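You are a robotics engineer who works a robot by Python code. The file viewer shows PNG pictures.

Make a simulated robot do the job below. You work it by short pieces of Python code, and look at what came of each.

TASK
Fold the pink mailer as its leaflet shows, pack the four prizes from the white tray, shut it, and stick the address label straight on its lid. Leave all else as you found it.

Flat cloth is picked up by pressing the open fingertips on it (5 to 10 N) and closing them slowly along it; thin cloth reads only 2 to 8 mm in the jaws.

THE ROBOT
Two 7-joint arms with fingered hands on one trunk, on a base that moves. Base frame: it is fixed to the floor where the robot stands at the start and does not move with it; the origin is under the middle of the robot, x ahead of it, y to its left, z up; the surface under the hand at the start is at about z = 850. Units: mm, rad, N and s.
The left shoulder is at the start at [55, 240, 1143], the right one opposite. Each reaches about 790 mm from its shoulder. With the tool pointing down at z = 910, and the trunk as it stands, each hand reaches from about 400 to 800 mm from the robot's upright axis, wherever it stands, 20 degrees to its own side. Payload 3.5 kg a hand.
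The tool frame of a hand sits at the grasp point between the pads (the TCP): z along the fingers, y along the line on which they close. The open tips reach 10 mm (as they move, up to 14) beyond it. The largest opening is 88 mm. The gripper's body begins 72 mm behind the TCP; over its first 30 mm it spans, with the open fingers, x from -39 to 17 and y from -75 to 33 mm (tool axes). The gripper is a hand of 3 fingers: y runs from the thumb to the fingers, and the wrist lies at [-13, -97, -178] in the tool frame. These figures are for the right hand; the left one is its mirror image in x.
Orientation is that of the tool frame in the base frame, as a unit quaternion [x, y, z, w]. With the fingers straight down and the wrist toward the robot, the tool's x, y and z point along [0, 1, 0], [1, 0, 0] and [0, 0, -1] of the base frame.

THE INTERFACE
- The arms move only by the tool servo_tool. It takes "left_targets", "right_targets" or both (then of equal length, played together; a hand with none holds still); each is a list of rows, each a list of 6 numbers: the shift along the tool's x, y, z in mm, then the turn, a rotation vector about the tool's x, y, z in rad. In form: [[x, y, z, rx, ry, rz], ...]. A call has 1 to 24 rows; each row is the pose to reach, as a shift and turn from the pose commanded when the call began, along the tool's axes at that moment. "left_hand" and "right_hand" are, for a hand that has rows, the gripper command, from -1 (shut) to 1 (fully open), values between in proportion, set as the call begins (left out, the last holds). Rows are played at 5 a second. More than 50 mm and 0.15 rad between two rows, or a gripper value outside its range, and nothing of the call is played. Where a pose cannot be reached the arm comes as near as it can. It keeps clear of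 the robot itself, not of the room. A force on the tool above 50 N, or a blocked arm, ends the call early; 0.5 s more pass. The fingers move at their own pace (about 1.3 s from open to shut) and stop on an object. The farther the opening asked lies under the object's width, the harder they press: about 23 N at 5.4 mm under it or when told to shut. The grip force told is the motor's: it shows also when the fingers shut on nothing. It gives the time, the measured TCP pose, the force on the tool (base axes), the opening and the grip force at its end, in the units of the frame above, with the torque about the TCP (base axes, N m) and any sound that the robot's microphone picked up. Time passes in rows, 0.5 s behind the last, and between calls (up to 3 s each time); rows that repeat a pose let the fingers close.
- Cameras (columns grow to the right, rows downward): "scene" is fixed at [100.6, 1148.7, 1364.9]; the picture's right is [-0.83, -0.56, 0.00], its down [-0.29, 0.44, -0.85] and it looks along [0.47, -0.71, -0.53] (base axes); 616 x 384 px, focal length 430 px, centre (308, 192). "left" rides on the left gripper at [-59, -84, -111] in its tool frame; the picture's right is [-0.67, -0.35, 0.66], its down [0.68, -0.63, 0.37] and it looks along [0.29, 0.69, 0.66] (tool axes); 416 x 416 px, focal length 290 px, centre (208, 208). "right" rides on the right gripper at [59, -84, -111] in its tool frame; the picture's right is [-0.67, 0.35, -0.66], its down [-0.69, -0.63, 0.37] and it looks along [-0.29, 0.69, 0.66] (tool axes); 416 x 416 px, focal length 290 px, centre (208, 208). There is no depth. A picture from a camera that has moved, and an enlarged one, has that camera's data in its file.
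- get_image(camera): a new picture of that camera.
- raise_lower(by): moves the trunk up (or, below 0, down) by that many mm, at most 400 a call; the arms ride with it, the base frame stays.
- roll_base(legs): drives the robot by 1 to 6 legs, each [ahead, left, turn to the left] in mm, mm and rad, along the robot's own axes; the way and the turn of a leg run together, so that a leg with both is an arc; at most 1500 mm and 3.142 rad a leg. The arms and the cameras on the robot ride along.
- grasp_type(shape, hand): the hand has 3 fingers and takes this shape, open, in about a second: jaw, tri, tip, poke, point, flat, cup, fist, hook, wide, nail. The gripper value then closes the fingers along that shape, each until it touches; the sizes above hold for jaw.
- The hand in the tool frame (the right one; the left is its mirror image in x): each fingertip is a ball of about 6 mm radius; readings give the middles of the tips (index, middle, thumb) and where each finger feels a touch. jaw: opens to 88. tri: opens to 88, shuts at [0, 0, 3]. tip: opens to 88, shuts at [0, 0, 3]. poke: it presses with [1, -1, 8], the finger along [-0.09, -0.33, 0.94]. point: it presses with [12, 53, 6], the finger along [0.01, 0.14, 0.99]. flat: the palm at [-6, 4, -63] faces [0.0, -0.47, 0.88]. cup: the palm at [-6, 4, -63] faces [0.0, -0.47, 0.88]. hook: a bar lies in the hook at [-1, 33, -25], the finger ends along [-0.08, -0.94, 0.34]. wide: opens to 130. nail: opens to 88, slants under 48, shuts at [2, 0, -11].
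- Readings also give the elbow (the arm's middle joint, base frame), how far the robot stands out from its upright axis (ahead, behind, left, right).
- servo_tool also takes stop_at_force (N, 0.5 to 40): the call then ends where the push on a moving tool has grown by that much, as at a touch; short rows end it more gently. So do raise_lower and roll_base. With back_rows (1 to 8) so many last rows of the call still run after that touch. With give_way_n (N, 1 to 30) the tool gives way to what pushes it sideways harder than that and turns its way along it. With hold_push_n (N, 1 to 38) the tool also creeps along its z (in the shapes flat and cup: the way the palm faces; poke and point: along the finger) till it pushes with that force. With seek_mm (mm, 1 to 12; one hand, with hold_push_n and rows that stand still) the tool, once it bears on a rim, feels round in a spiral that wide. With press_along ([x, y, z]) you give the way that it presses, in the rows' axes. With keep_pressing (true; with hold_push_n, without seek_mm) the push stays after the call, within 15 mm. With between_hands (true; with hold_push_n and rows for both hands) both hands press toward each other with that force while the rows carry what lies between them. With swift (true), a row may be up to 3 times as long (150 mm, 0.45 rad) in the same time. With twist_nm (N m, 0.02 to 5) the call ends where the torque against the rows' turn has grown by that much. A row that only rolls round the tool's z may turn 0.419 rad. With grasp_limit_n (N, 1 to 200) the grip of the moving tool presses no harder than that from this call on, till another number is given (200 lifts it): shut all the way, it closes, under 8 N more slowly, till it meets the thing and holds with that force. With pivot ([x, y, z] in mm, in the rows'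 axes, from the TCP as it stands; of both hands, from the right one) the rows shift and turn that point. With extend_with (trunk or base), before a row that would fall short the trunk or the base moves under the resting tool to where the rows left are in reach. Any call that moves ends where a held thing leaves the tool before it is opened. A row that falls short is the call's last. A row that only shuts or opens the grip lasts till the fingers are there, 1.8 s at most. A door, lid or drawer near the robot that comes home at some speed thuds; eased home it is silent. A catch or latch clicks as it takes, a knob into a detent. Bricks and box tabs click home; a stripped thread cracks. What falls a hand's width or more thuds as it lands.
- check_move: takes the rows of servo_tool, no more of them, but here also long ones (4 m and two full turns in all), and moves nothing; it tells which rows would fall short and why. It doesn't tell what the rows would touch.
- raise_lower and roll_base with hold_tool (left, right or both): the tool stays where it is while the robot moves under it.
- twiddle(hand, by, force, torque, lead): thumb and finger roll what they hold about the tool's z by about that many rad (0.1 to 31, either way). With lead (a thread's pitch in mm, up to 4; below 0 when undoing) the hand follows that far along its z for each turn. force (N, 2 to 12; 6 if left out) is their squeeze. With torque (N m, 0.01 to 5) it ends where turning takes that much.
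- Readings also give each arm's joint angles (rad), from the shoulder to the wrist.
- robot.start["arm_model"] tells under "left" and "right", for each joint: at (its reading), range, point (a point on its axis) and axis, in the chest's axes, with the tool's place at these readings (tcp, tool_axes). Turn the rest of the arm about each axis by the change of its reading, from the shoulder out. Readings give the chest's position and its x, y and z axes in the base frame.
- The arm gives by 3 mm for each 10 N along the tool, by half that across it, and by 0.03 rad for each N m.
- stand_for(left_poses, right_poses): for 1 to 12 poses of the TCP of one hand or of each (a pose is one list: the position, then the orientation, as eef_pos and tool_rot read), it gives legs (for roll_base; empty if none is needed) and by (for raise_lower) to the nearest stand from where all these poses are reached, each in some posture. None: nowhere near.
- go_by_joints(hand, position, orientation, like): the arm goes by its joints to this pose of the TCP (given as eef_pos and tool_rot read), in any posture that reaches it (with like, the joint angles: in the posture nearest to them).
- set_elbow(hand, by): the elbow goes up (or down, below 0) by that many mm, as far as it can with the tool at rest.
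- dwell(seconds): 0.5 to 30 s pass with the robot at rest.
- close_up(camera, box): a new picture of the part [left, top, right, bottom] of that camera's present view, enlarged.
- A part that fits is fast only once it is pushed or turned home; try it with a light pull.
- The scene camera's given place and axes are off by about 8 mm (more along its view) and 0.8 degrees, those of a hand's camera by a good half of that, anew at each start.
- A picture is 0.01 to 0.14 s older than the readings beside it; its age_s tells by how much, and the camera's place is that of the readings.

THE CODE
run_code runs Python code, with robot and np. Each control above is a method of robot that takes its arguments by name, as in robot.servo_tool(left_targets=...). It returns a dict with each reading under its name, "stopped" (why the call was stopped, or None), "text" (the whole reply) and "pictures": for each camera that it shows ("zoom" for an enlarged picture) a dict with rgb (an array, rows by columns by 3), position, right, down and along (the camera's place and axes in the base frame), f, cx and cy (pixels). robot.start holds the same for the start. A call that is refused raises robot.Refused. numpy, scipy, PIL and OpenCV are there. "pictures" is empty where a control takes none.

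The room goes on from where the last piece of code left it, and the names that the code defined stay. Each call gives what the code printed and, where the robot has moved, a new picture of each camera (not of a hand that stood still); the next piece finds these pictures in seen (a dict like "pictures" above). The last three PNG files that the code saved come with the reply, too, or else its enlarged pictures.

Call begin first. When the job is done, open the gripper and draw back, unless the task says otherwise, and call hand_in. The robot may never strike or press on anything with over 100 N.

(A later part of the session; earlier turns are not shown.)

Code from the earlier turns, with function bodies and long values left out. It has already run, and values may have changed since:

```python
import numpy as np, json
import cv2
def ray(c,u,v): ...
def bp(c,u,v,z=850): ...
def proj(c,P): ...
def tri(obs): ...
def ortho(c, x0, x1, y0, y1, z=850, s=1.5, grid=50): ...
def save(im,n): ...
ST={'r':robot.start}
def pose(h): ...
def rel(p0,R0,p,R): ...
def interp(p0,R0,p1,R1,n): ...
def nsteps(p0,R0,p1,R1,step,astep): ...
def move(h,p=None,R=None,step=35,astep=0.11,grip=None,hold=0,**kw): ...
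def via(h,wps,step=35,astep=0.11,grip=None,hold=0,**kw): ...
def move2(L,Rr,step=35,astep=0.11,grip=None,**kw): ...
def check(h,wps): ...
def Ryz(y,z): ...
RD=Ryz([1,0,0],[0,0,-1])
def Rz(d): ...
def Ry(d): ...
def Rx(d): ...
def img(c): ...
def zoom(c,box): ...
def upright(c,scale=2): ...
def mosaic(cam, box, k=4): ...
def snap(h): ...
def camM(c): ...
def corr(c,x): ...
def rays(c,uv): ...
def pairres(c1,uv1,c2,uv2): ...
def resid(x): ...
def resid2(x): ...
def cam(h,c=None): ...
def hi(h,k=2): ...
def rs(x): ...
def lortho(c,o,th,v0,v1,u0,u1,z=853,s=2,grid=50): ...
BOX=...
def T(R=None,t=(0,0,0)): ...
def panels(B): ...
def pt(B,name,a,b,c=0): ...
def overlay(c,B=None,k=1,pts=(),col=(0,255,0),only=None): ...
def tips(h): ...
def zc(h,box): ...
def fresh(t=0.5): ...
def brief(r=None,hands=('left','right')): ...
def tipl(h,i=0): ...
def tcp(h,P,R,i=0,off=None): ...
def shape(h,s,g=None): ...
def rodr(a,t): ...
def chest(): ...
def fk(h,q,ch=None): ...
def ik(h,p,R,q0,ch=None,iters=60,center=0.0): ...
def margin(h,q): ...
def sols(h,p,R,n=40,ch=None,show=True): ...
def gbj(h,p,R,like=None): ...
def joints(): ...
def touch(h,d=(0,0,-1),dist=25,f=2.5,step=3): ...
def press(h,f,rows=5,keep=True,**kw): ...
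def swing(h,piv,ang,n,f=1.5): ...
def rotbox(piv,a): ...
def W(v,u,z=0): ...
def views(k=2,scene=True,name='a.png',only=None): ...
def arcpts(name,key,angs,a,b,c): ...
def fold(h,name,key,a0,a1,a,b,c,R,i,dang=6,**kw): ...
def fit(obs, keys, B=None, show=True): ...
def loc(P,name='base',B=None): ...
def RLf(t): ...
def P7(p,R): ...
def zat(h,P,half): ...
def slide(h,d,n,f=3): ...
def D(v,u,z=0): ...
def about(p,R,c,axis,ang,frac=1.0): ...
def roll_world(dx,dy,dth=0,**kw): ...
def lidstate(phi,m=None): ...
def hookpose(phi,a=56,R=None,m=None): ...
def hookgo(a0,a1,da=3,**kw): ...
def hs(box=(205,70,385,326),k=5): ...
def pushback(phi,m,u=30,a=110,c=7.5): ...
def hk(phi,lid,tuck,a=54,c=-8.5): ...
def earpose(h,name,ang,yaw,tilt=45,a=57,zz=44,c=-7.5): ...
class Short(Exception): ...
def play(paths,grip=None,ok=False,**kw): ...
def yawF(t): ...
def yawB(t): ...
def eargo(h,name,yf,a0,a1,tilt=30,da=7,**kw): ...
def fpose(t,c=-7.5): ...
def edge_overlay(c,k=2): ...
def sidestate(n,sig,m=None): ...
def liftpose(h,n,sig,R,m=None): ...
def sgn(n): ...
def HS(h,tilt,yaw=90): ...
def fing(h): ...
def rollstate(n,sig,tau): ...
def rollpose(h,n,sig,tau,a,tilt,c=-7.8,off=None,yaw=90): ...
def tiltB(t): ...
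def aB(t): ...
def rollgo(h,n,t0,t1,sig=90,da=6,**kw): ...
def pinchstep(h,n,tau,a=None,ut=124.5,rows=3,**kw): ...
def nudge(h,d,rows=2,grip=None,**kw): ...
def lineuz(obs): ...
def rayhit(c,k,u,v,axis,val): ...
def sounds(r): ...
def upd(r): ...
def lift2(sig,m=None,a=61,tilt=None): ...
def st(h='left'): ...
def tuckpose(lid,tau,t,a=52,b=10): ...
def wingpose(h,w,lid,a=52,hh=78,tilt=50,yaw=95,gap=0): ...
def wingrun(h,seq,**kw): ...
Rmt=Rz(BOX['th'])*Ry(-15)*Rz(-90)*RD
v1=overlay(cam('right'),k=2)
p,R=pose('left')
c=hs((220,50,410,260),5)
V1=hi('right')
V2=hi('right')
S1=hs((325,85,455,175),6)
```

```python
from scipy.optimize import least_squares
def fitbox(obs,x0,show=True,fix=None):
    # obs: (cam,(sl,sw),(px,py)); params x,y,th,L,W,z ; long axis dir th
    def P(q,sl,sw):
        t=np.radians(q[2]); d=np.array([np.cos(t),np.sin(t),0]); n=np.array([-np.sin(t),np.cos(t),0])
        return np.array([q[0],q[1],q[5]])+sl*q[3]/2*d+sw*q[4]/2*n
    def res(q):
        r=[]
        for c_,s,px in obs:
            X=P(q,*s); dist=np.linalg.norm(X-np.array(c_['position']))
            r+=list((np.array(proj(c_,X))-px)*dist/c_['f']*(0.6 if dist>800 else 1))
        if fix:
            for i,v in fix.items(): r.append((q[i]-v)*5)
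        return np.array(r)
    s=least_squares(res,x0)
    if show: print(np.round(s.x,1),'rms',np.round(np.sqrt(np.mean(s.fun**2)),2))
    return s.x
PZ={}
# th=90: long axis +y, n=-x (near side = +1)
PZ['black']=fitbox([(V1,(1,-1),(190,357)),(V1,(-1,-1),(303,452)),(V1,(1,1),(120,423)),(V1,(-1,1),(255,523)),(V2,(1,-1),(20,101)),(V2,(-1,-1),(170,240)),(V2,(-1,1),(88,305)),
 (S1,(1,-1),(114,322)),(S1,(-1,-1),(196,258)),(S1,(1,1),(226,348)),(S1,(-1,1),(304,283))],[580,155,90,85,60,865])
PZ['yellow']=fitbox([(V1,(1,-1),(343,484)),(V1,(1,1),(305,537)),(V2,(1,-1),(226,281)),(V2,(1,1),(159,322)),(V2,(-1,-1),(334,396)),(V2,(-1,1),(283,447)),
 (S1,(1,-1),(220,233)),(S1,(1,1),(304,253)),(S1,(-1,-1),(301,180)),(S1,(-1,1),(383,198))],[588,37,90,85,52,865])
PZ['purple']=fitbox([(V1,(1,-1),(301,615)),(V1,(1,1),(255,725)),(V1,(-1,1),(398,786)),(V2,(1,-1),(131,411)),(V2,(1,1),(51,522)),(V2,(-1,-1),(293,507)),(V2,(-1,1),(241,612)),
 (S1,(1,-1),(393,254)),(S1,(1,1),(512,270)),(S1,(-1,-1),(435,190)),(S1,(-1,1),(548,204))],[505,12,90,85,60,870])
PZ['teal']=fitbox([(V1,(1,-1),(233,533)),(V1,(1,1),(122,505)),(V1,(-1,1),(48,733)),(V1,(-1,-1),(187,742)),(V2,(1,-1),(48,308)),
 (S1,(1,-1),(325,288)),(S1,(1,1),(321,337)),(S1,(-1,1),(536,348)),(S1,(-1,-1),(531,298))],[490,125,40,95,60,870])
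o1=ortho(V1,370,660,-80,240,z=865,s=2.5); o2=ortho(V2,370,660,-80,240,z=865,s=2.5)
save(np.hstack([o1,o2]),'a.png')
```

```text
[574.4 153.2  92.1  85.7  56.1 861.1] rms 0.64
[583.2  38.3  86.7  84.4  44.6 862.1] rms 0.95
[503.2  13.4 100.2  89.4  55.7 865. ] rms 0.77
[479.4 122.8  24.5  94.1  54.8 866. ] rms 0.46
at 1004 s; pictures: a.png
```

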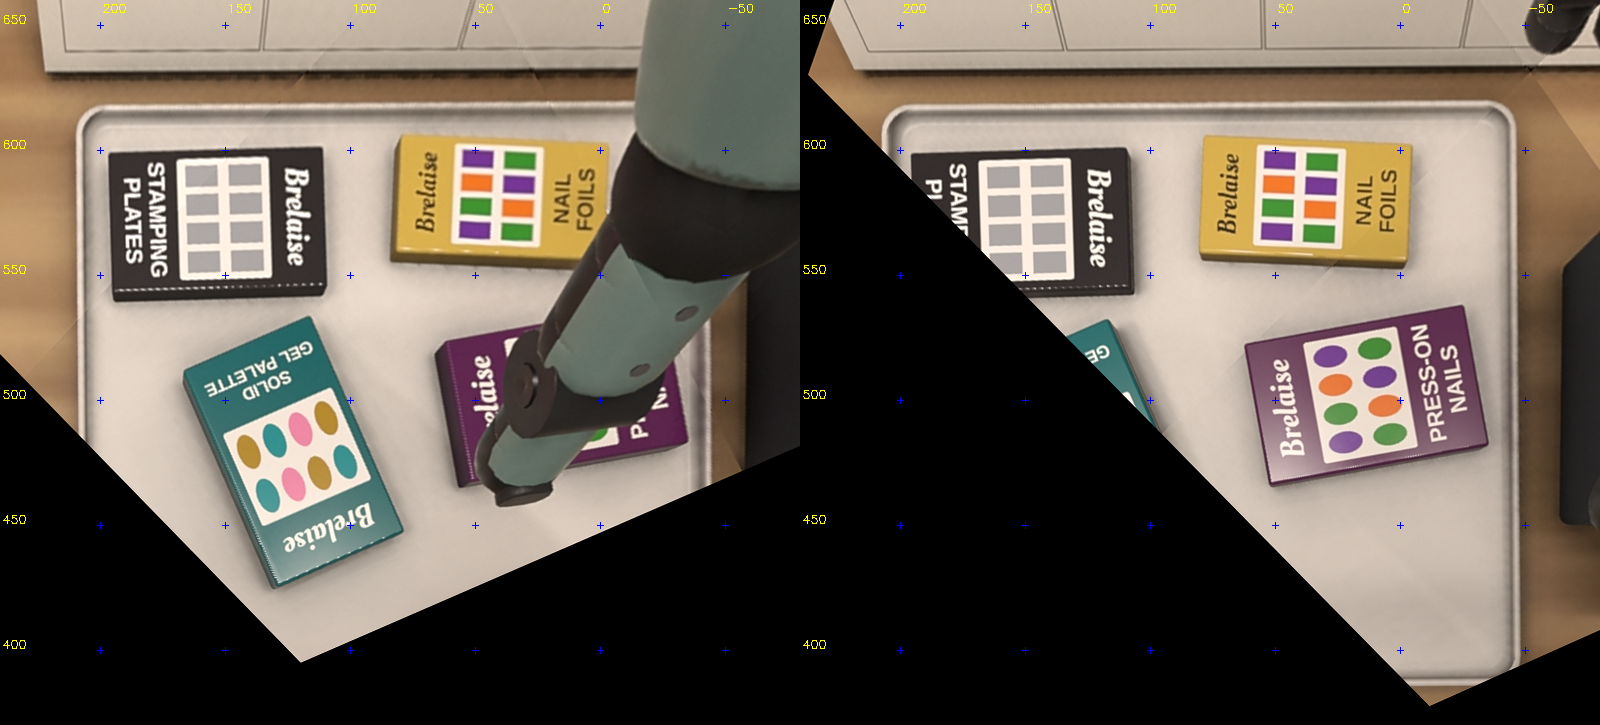

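```python
def pz_pose(n,z,yaw=None,off=0):
    q=PZ[n]
    if yaw is None: yaw=q[2]-90
    R=Rz(yaw)*RD
    return np.array([q[0],q[1],z])+R.apply([0,off,0]),R
def pzpts(n):
    q=PZ[n]; t=np.radians(q[2]); d=np.array([np.cos(t),np.sin(t),0]); nn=np.array([-np.sin(t),np.cos(t),0])
    return [np.array([q[0],q[1],q[5]])+a*q[3]/2*d+b*q[4]/2*nn for a,b in [(1,1),(1,-1),(-1,-1),(-1,1)]]
Rb=Rz(BOX['th'])*RD
p,R=pz_pose('purple',900)
print(check('right',[(p+[0,0,60],R),pz_pose('purple',864),(p+[0,0,70],R),(W(-60,-200,110),Rb),(W(-60,-35,108),Rb),(W(-5,-35,105),Rb),(W(-3,-48,14),Rb),(W(-3,48,14),Rb)]))
via('right',[(p+[0,0,60],R),(p,R)],grip=72/44-1)
brief(hands=['right']);joints()
cr=cam('right')
im=cv2.resize(cr['rgb'],None,fx=2,fy=2,interpolation=cv2.INTER_CUBIC)
def drawpz(c,k=2):
    im=cv2.resize(c['rgb'],None,fx=k,fy=k,interpolation=cv2.INTER_CUBIC)
    for n in PZ:
        P=np.array([np.array(proj(c,X))*k for X in pzpts(n)])
        if np.all(np.abs(P)<5000): cv2.polylines(im,[P.astype(np.int32)],True,(0,255,0),1)
    return im
save(drawpz(cr),'a.png')
```

```text
every row is in reach
right fingertips at the last pose, as now bent (base frame): [[514.0, 551.0, 864.0], [515.0, 536.0, 863.0], [415.0, 548.0, 864.0]]
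t=1005.2 stopped=None
 right: p=[501.9, 12.6, 902.1] y=[0.98, 0.19, 0.0] z=[0.0, -0.01, -1.0] F=[-0.2, 0.3, -0.7] gap=72.8 gf=0.0 touch=None
left [0.52, 1.286, 0.106, 1.728, -1.707, 1.883, 1.7] elbow [146.3, 897.8, 1076.9]
right [0.726, 1.491, -0.721, 1.89, 1.421, -0.967, 0.796] elbow [149.8, -146.7, 1127.6]
at 1005 s; pictures: scene, right, a.png
```

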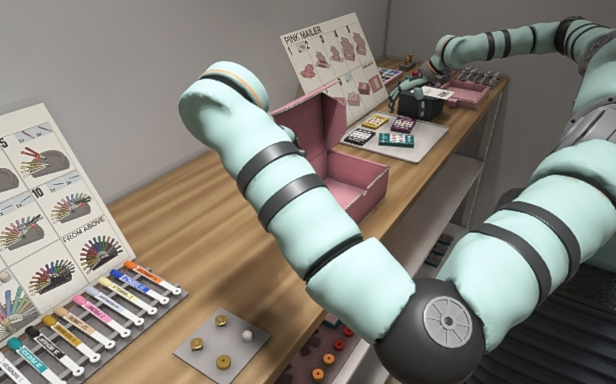

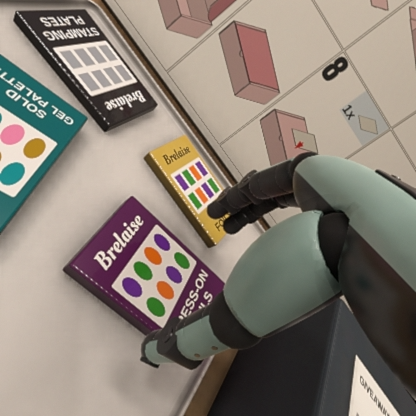

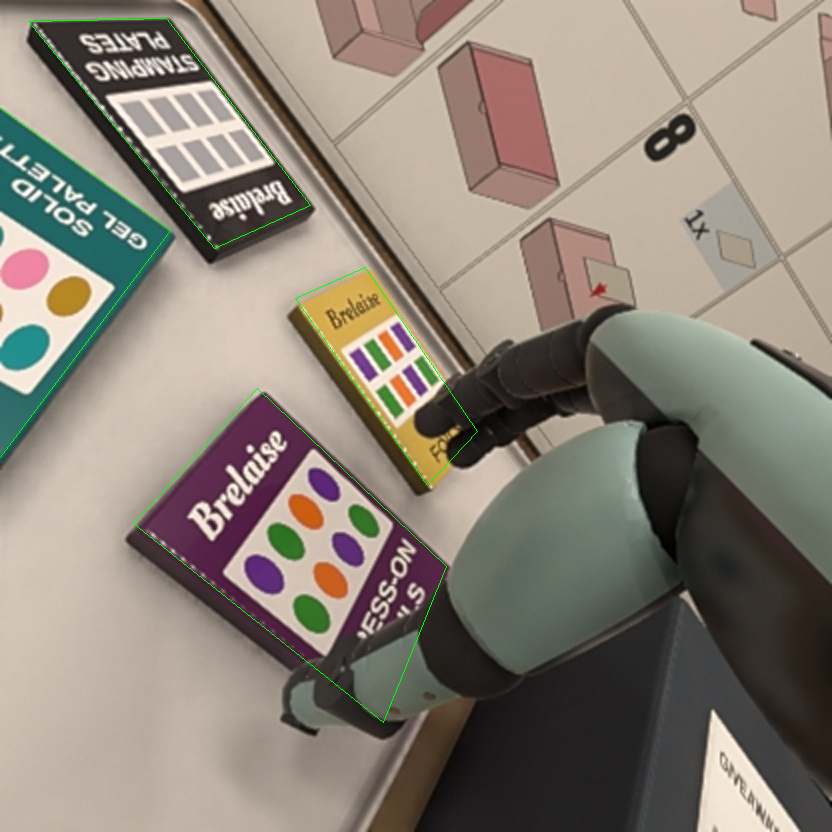

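```python
def pick(n,open_=72,yaw=None,off=0,lim=12):
    p,R=pz_pose(n,874,yaw,off)
    move('right',p,R,step=15,grip=open_/44-1,stop_at_force=4)
    touch('right',dist=18,f=2.0,step=2)
    p1,R1=pose('right'); print('touch at',np.round(p1,1),ST['r'].get('right_touch'),ST['r']['right_contact_force'])
    pg=np.array([p[0],p[1],p1[2]+1.3])
    move('right',pg,R,step=5)
    move('right',pg,R,grip=(PZ[n][4]-12)/44-1,hold=7,grasp_limit_n=lim)
    brief(hands=['right'])
    pg=pose('right')[0]
    move('right',pg+[0,0,25],R,step=6,hold=3)
    brief(hands=['right'])
    return pg
G={}
G['purple']=pick('purple')
views(scene=False)
```

```text
touch right [544.1  28.1 860.8] [-0.8, -0.3, 0.9] [None, [-7.9, 43.6, 9.6], None]
touch at [504.3  15.6 864.6] [None, [-7.9, 43.6, 9.6], None] [-0.8, -0.3, 0.9]
t=1011.4 stopped=None
 right: p=[503.1, 13.6, 866.6] y=[0.98, 0.18, -0.0] z=[0.0, -0.0, -1.0] F=[0.15, -0.27, 0.02] gap=52.1 gf=11.9 touch=[[4.7, 27.2, 3.6], [-8.6, 28.1, 2.7], [0.0, -29.1, 1.5]]
t=1013.1 stopped=None
 right: p=[504.0, 12.5, 890.5] y=[0.98, 0.18, 0.0] z=[0.0, -0.0, -1.0] F=[0.13, 0.01, 0.21] gap=51.1 gf=11.7 touch=[[5.2, 28.9, 3.1], [-9.1, 28.4, 3.0], [-0.3, -28.9, 2.1]]
at 1013 s; pictures: scene, right, a.png
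```

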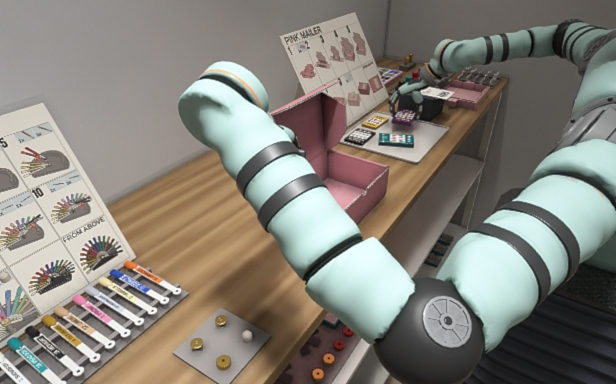

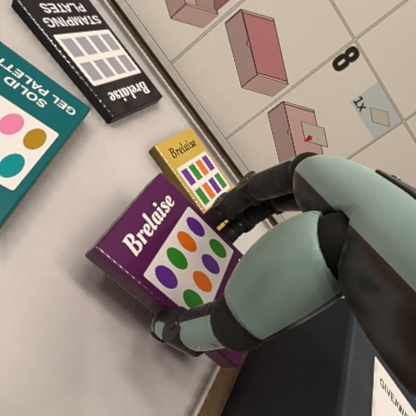

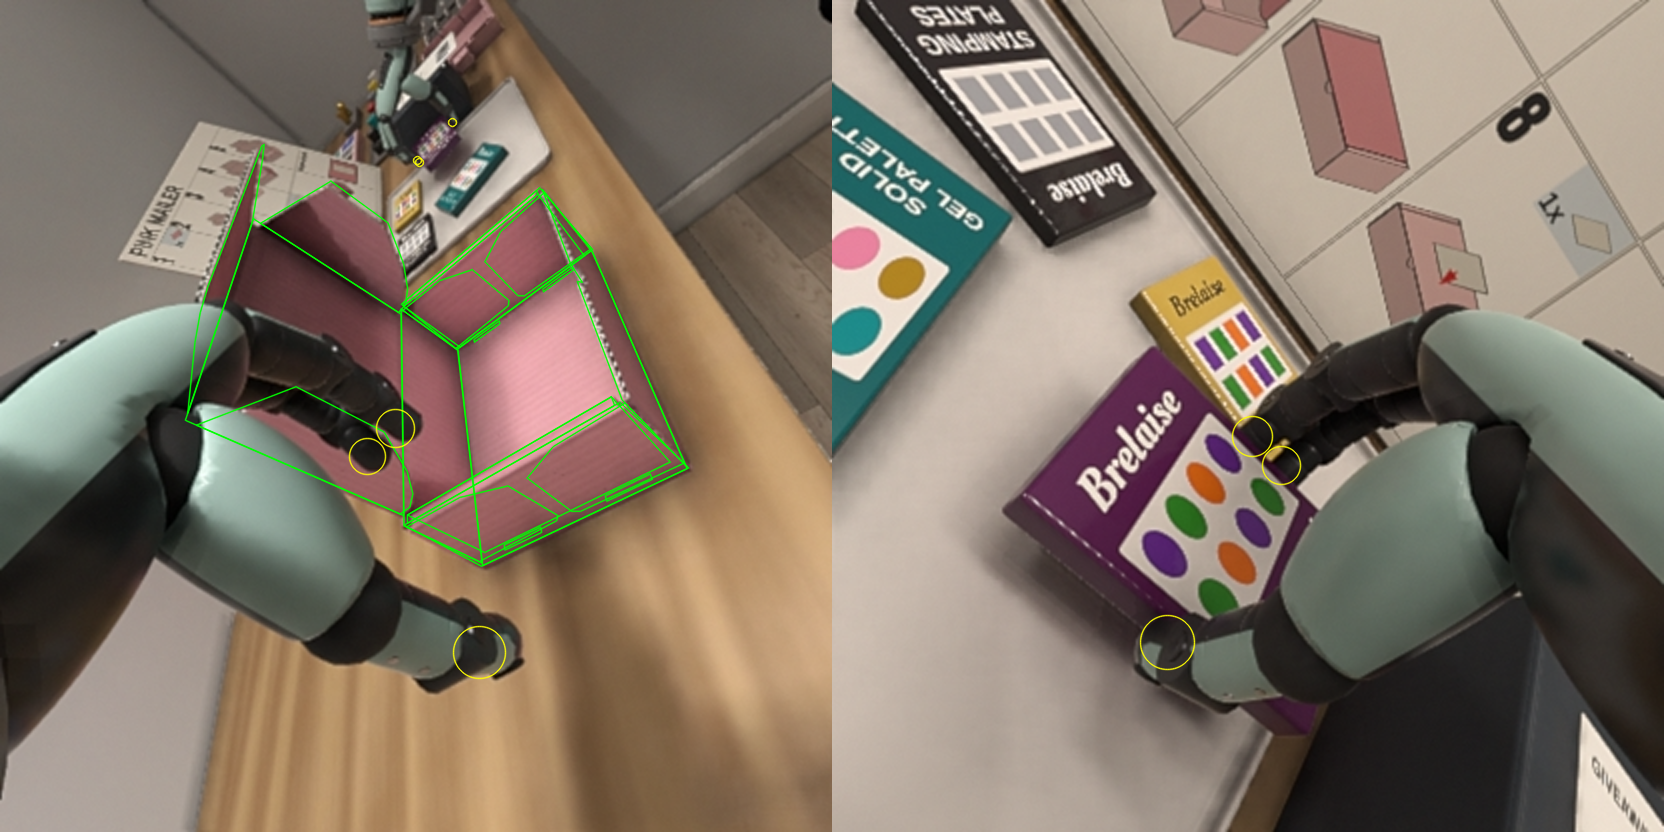

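```python
def carry(u,zend,v=-3):
    p,R=pose('right'); Rb=Rz(BOX['th'])*RD
    ui=np.clip(u,-35,35)
    via('right',[(np.array([p[0]-10,p[1]+5,965]),R),(W(-62,-230,115),Rb),(W(-62,ui,112),Rb),(W(-6,ui,105),Rb)],step=25)
    via('right',[(W(v,ui,65),Rb),(W(v,u,zend),Rb)],step=12,stop_at_force=4)
    brief(hands=['right'])
carry(-48,24)
joints()
views(scene=True)
```

```text
STOP: stopped in row 7 (right hand): the held thing left the tool; the commanded pose is now the measured one
Traceback (most recent call last):
  File "code144", line 7, in <module>
    carry(-48,24)
    ~~~~~^^^^^^^^
  File "code144", line 4, in carry
    via('right',[(np.array([p[0]-10,p[1]+5,965]),R),(W(-62,-230,115),Rb),(W(-62,ui,112),Rb),(W(-6,ui,105),Rb)],step=25)
    ~~~^^^^^^^^^^^^^^^^^^^^^^^^^^^^^^^^^^^^^^^^^^^^^^^^^^^^^^^^^^^^^^^^^^^^^^^^^^^^^^^^^^^^^^^^^^^^^^^^^^^^^^^^^^^^^^^^
  File "code3", line 50, in via
    return play({h:pp},{h:grip},**kw)
  File "code63", line 10, in play
    if bad and not ok: raise Short('move ended short')
                       ^^^^^^^^^^^^^^^^^^^^^^^^^^^^^^^
Short: move ended short
at 1015 s; pictures: scene, right
```

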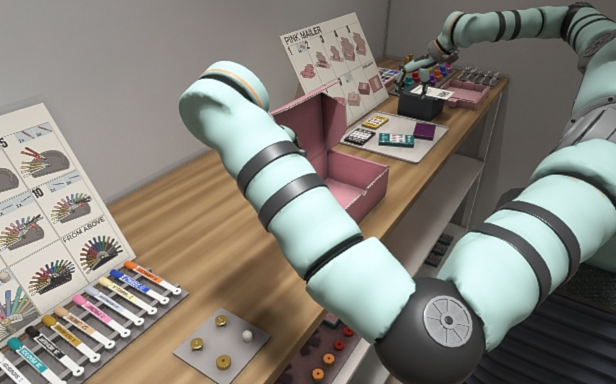

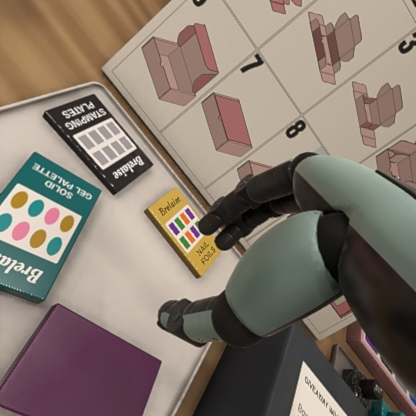

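```python
print(ST['r']['text'][:600])
p,R=pose('right')
move('right',np.array([440,0,1000.]),RD,grip=1)
V3=hi('right')
move('right',np.array([440,-70,990.]),Ry(12)*RD)
V4=hi('right')
save(np.hstack([drawpz(V3,1),drawpz(V4,1)]),'a.png')
S2=hs((325,85,455,175),6)
save(np.vstack([S1['rgb'],S2['rgb']]),'b.png')
```

```text
clock: 1014.9
left_eef_pos: [420.6, 724.5, 1047.9]
left_tool_rot: [0.987, 0.132, 0.01, 0.086]
left_contact_force: [0.0, 0.4, 0.6]
left_moment: [0.02, 0.0, 0.01]
left_finger_gap: 61.7
left_grip_force: 0.1
left_shape: jaw
left_fingertips: [[-4.8, 35.4, 3.1], [9.1, 36.2, 3.9], [0.8, -37.2, 2.4]]
left_joint angles: [0.52, 1.286, 0.106, 1.728, -1.707, 1.883, 1.698]
left_elbow: [146.3, 897.8, 1076.9]
right_eef_pos: [482.2, 46.3, 965.9]
right_tool_rot: [0.651, 0.759, 0.001, 0.001]
right_contact_force: [0.7, 1.1, 0.1]
right_moment: [-0.01, -0.01, 0.02]
right_finger_gap: 42.3
right_grip_force: 0.0
righ
at 1022 s; pictures: scene, right, a.png, b.png
```

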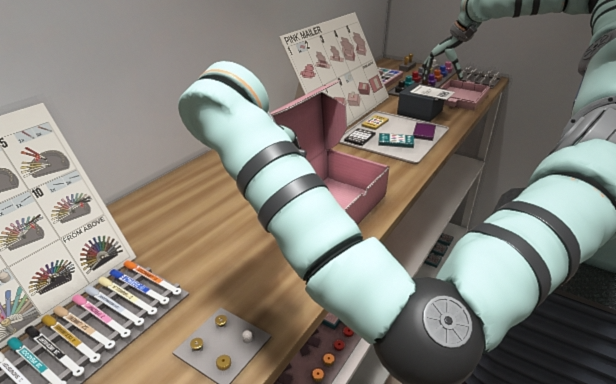

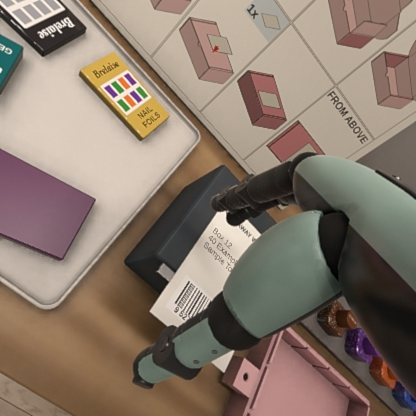

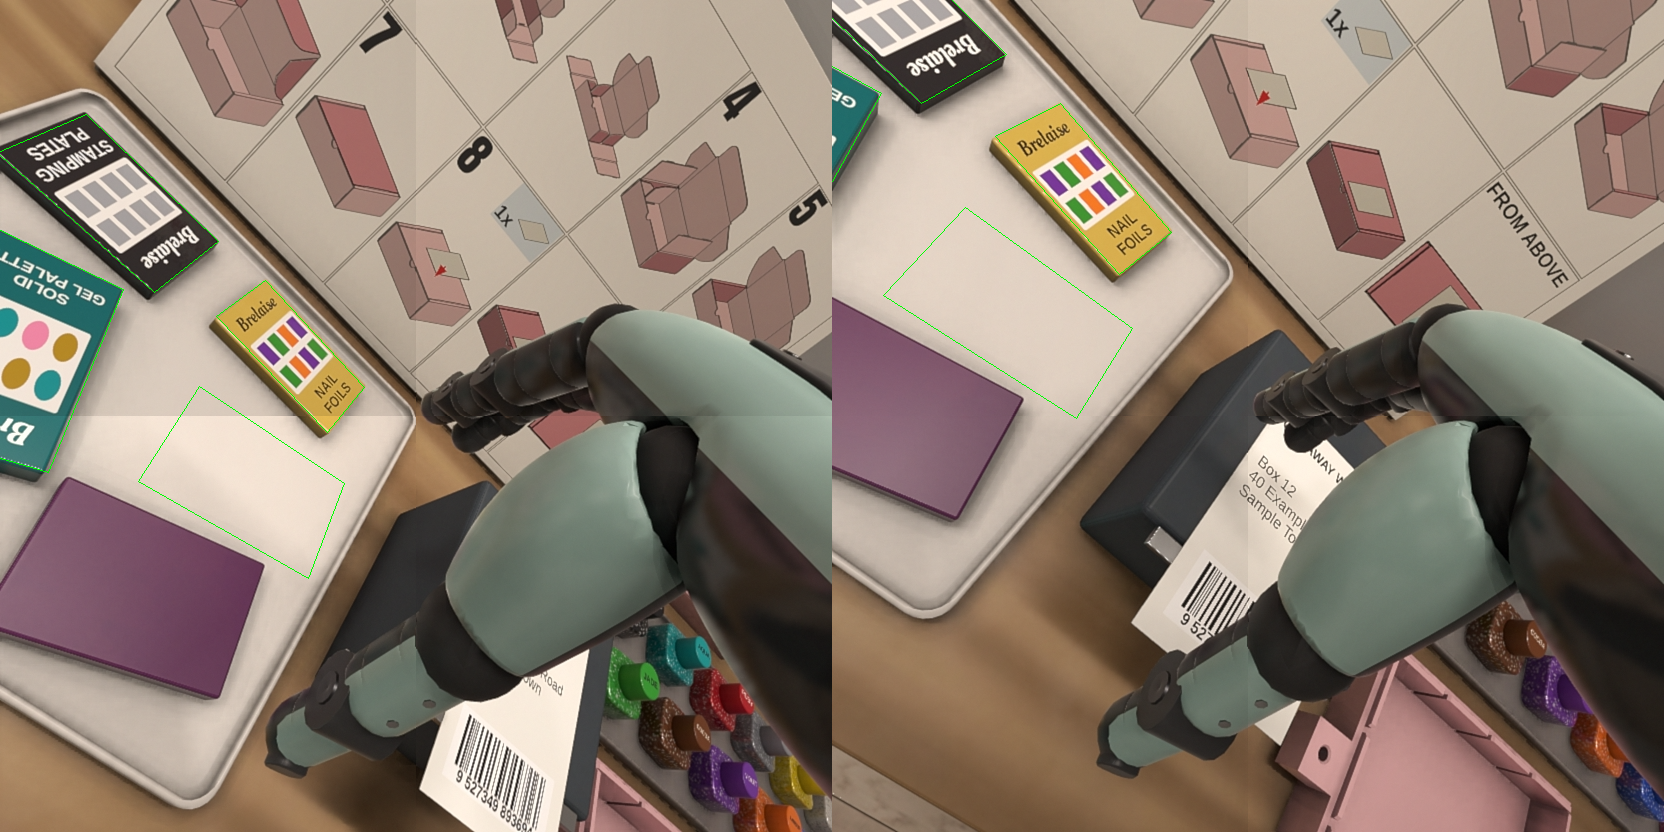

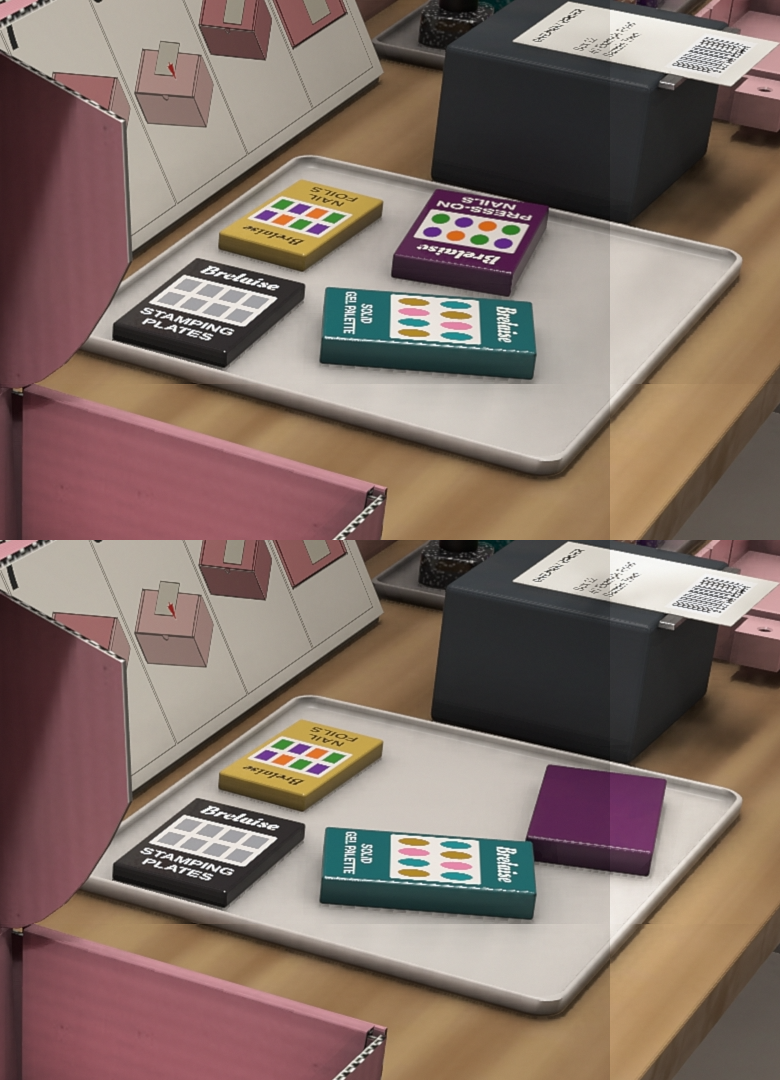

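```python
PZ['purple']=fitbox([(V3,(1,-1),(68,477)),(V3,(-1,-1),(264,565)),(V3,(-1,1),(219,696)),(V4,(-1,-1),(191,398)),(V4,(-1,1),(126,517)),
 (S2,(1,-1),(527,293)),(S2,(1,1),(651,311)),(S2,(-1,-1),(547,225)),(S2,(-1,1),(667,238))],[440,20,105,89,56,866])
move('right',np.array([500,95,925.]),Ry(-25)*RD)
V5=hi('right')
save(drawpz(V5,2),'a.png')
z1=robot.close_up(camera='scene',box=[340,115,400,152])['pictures']['zoom']
z2=robot.close_up(camera='scene',box=[385,115,445,152])['pictures']['zoom']
save(np.hstack([z1['rgb'],z2['rgb']]),'b.png')
for n in PZ:
    X=pzpts(n)[0]
    print(n,[np.round(proj(z,X),1) for z in (z1,z2)],np.round(np.array(proj(z1,X-[0,0,10]))-proj(z1,X),1), np.round(np.array(proj(V5,X))*2),np.round((np.array(proj(V5,X-[0,0,10]))-proj(V5,X))*2,1))
```

```text
[436.2  22.4 105.   88.6  56.1 864.7] rms 0.32
black [array([299.6, 336.6]), array([-162.4,  336.6])] [-2.9 34.6] [ 94. 708.] [-33.4  39.3]
yellow [array([425.4, 170.5]), array([-36.6, 170.5])] [-3.2 32.8] [ 637. 1083.] [-33.9  26.3]
purple [array([1032.8,  272.3]), array([570.8, 272.3])] [-6.1 34.1] [ 439. 2623.] [-82.  15.]
teal [array([466.6, 312.7]), array([  4.6, 312.7])] [-3.6 34.7] [130. 908.] [-39.2  41.4]
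at 1029 s; pictures: scene, right, a.png, b.png
```

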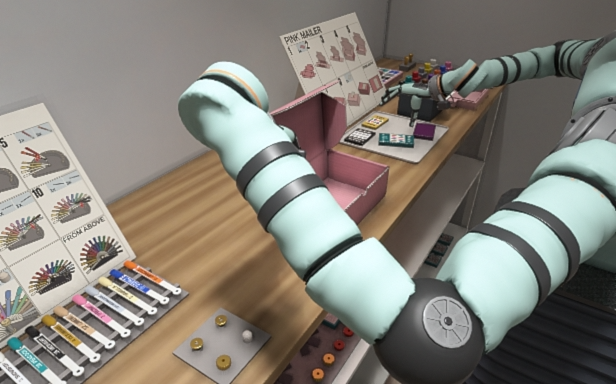

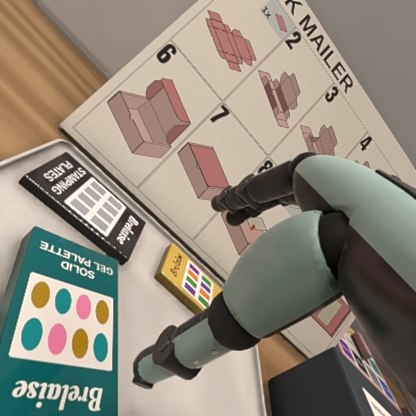

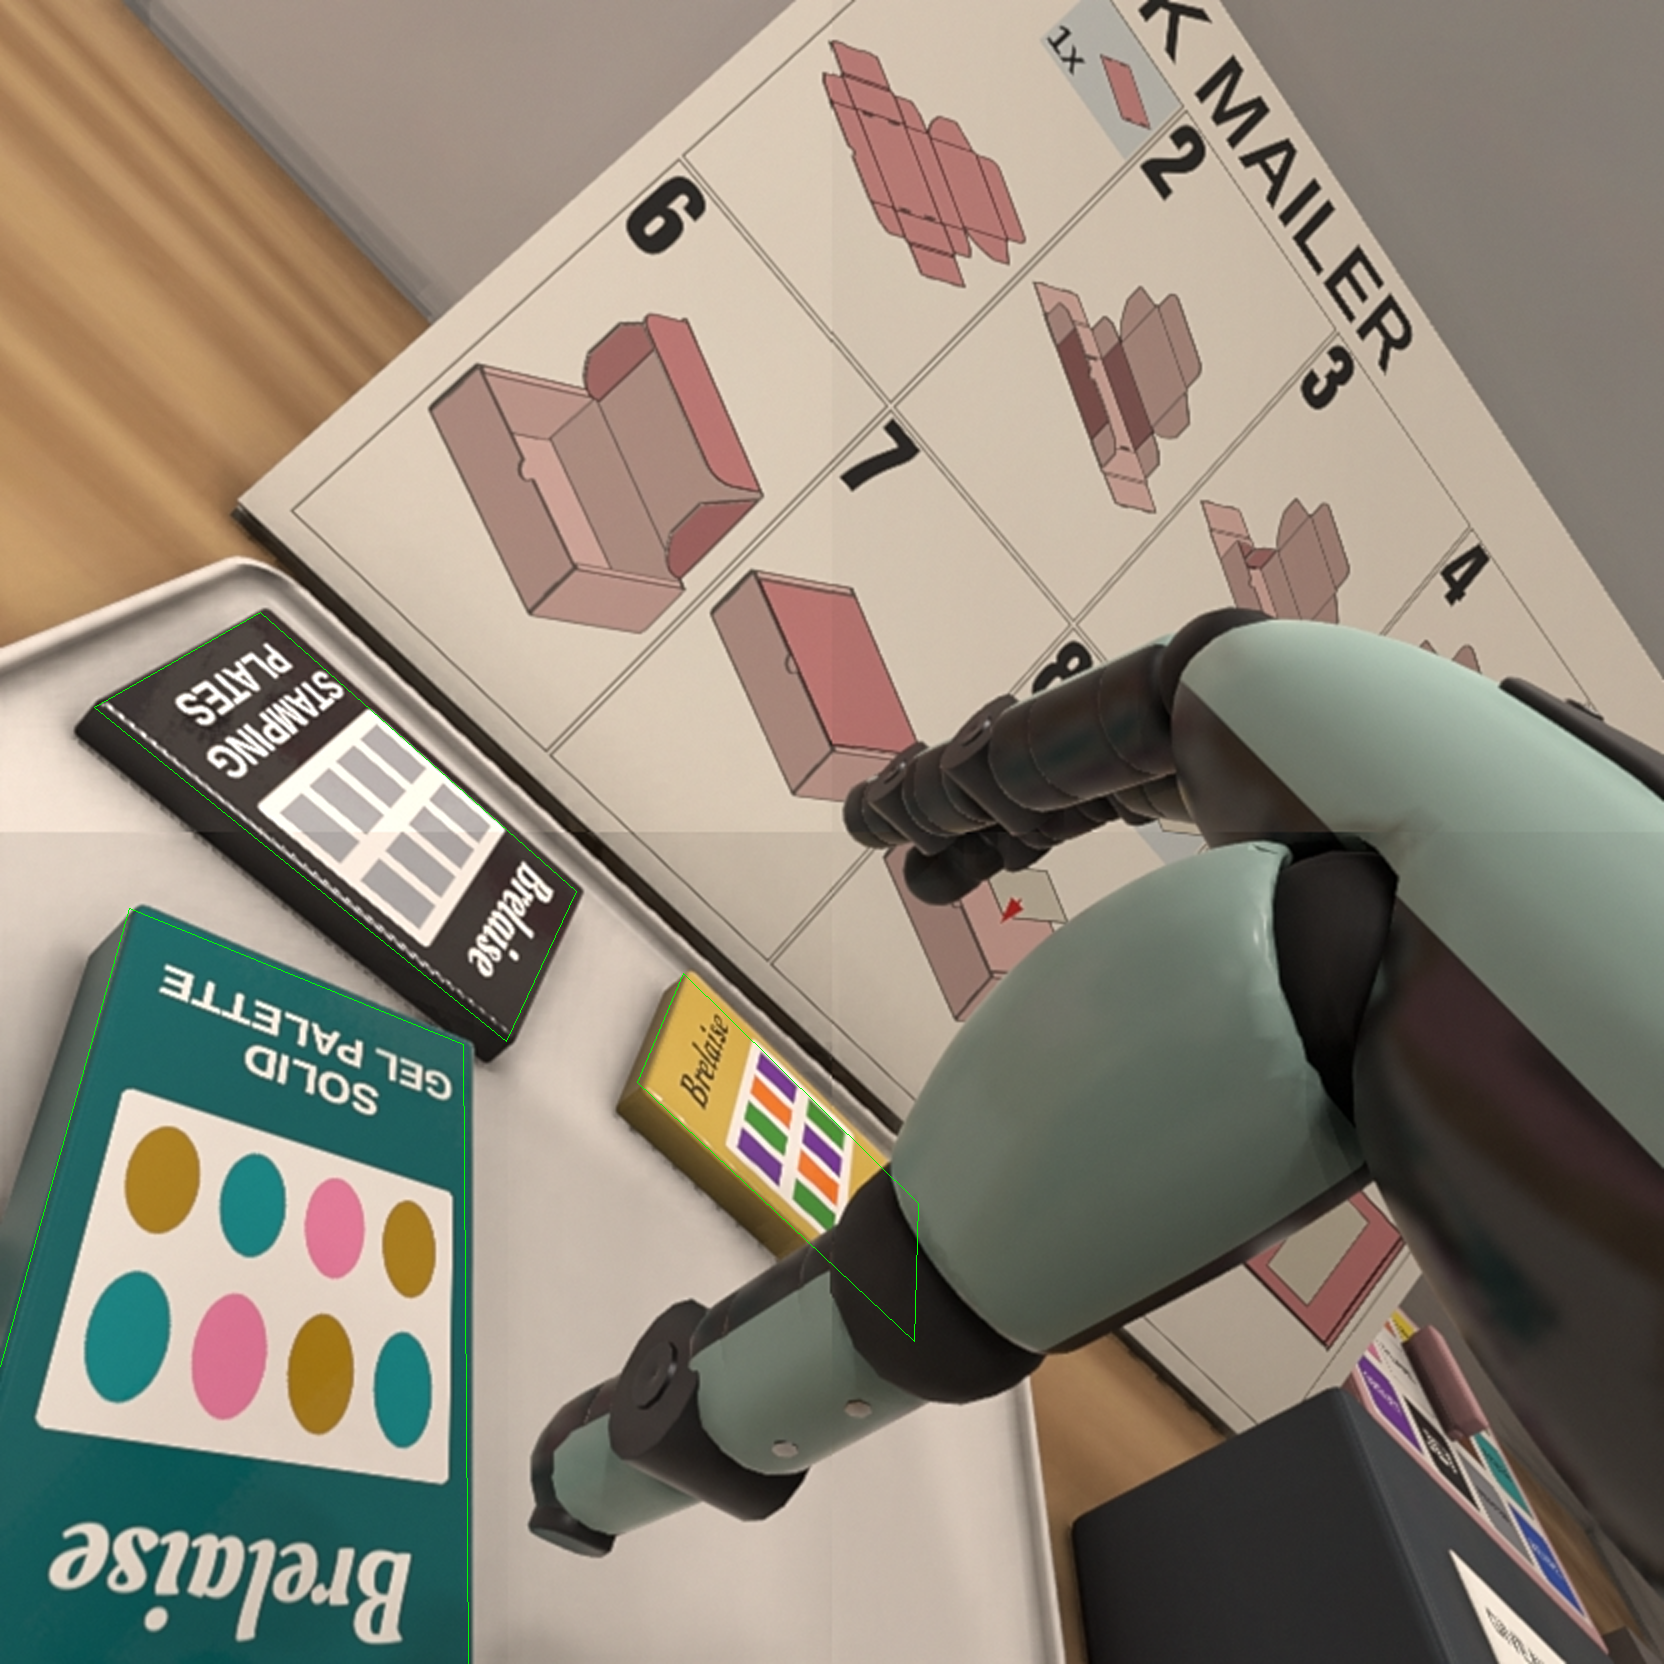

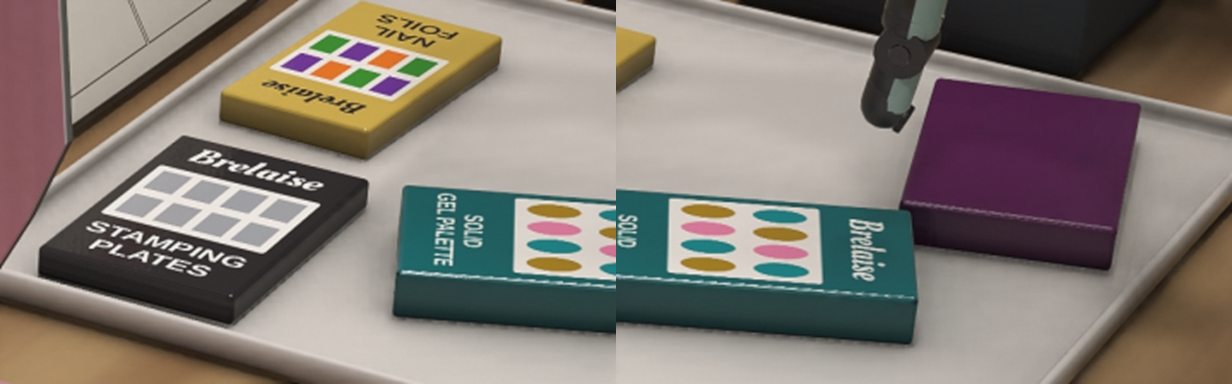

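```python
def pick(n,open_=None,yaw=None,off=0,lim=8,f=4,tilt=1.2,lift=16):
    q=PZ[n]
    if open_ is None: open_=q[4]+10
    p,R=pz_pose(n,900,yaw,off); R=R*Rx(-tilt)
    if (R.apply([0,0,1])@R.apply([0,1,0])*0+R.apply([0,1,0])[2])<0: R=R*Rx(2*tilt)
    via('right',[(p+[0,0,25],R),(p,R)],grip=open_/44-1,hold=2)
    e=p-pose('right')[0]
    move('right',p+[0,0,-32],R,step=8,stop_at_force=4,hold=2)
    print('pre',np.round(pose('right')[0]-p,1),ST['r'].get('right_touch'),ST['r']['right_finger_gap'])
    press('right',f,rows=7,keep=False)
    print('pressed',np.round(pose('right')[0],1),ST['r'].get('right_touch'),ST['r'].get('right_mean force'))
    if pose('right')[0][2]>865.5: raise Exception('too high')
    r=robot.servo_tool(right_targets=[[0]*6]*9,right_hand=-1,grasp_limit_n=lim,hold_push_n=f); upd(r)
    brief(hands=['right']); print(ST['r']['right_fingertips'])
    pg,Rg=pose('right')
    move('right',pg+[0,0,lift],Rg,step=4,hold=3)
    brief(hands=['right']); print(ST['r']['right_fingertips'])
    return pg
move('right',np.array([450,40,950.]),Rz(10)*RD)
G['purple']=pick('purple',open_=65,off=0.5)
for i in range(2):
    fresh(2); brief(hands=['right'])
z=zat('right',pose('right')[0],70); save(z['rgb'],'a.png')
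z=zat('left',pose('right')[0],70); save(z['rgb'],'b.png')
```

```text
pre [  0.2  -2.  -31.8] None 65.7
pressed [437.   21.3 863.6] [None, None, [2.9, -44.1, 9.1]] [0.01, 0.01, 2.27]
t=1040.2 stopped=None
 right: p=[436.7, 21.6, 864.0] y=[0.97, 0.26, 0.02] z=[0.02, 0.01, -1.0] F=[-1.27, -0.16, 4.18] gap=52.7 gf=8.6 touch=[[4.6, 26.6, 2.4], [-9.8, 27.9, 3.2], [0.6, -34.6, 4.0]]
[[5.3, 29.4, 3.4], [-9.2, 31.1, 2.6], [-0.3, -34.6, 1.9]]
t=1041.7 stopped=None
 right: p=[437.2, 22.6, 878.6] y=[0.97, 0.26, 0.03] z=[0.03, 0.01, -1.0] F=[0.25, 0.3, -0.1] gap=52.9 gf=7.5 touch=[[5.4, 26.6, 4.0], [-8.5, 26.7, 2.9], [0.2, -31.0, 2.7]]
[[5.0, 30.6, 3.5], [-9.2, 31.1, 2.6], [0.6, -35.3, 2.8]]
t=1043.7 stopped=None
 right: p=[437.2, 22.6, 878.4] y=[0.97, 0.26, 0.03] z=[0.03, 0.01, -1.0] F=[0.12, -0.1, -0.11] gap=51.8 gf=7.7 touch=[[5.0, 27.1, 2.7], [-9.4, 26.8, 3.1], [0.4, -29.7, 3.5]]
t=1045.7 stopped=None
 right: p=[437.2, 22.6, 878.4] y=[0.97, 0.26, 0.03] z=[0.03, 0.01, -1.0] F=[-0.11, 0.2, -0.17] gap=52.8 gf=8.3 touch=[[5.5, 28.2, 3.1], [-8.9, 26.5, 3.7], [0.4, -29.9, 2.9]]
at 1046 s; pictures: scene, right, a.png, b.png
```

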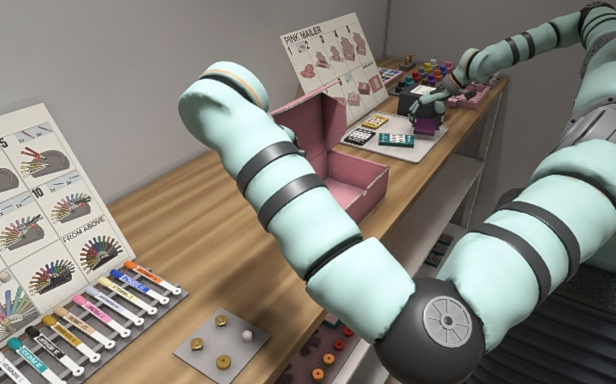

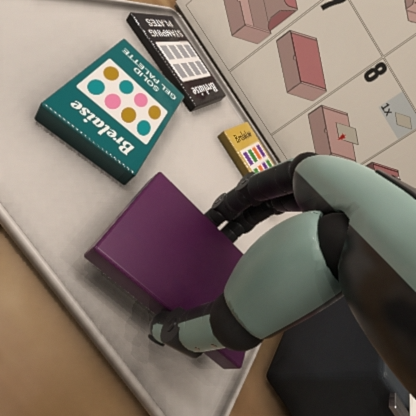

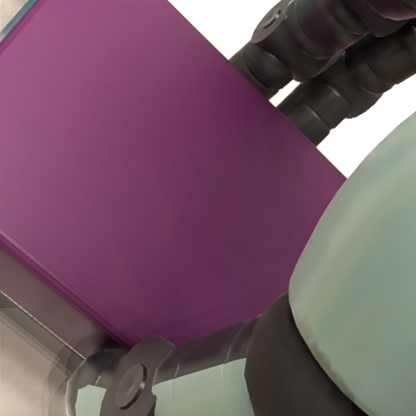

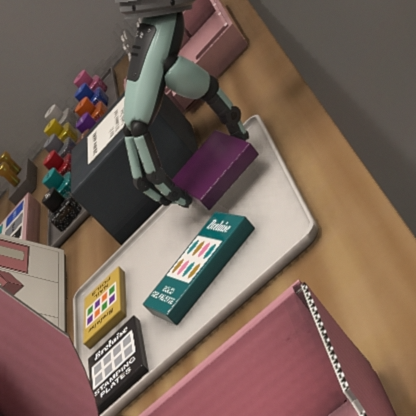

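```python
def gripviews():
    P=pose('right')[0]
    a=zat('left',P,32); 
    u,v=proj(cam('scene'),P)
    b=robot.close_up(camera='scene',box=[int(u-20),int(v-18),int(u+20),int(v+14)])['pictures']['zoom']
    c_=zat('right',P,110)
    return np.hstack([cv2.resize(x['rgb'],(int(520*x['rgb'].shape[1]/x['rgb'].shape[0]),520),interpolation=cv2.INTER_CUBIC) for x in (a,b,c_)])
g1=gripviews()
p,R=pose('right')
for k in range(2):
    via('right',[(p+[15,0,12],R),(p+[0,0,0],R),(p+[10,-8,12],R),(p,R)],step=25,hold=2)
    brief(hands=['right'])
fresh(4);brief(hands=['right'])
g2=gripviews()
save(np.vstack([g1,g2]),'a.png')
```

```text
t=1047.0 stopped=None
 right: p=[437.4, 22.3, 879.1] y=[0.97, 0.26, 0.03] z=[0.03, 0.01, -1.0] F=[-0.3, -0.03, -0.65] gap=54.5 gf=7.9 touch=[[5.0, 27.9, 2.3], [-8.4, 28.2, 2.8], [-0.2, -29.9, 2.7]]
t=1048.5 stopped=None
 right: p=[437.3, 22.6, 879.1] y=[0.97, 0.26, 0.03] z=[0.03, 0.01, -1.0] F=[-0.11, 0.01, -0.19] gap=53.2 gf=7.6 touch=[[5.4, 27.0, 2.2], [-8.7, 26.7, 3.2], [0.2, -30.7, 2.5]]
t=1052.5 stopped=None
 right: p=[437.4, 22.6, 879.1] y=[0.97, 0.26, 0.03] z=[0.03, 0.01, -1.0] F=[0.11, 0.01, -0.29] gap=53.7 gf=8.7 touch=[[4.9, 27.1, 3.3], [-8.8, 27.1, 3.3], [0.0, -30.1, 3.2]]
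at 1053 s; pictures: scene, a.png
```

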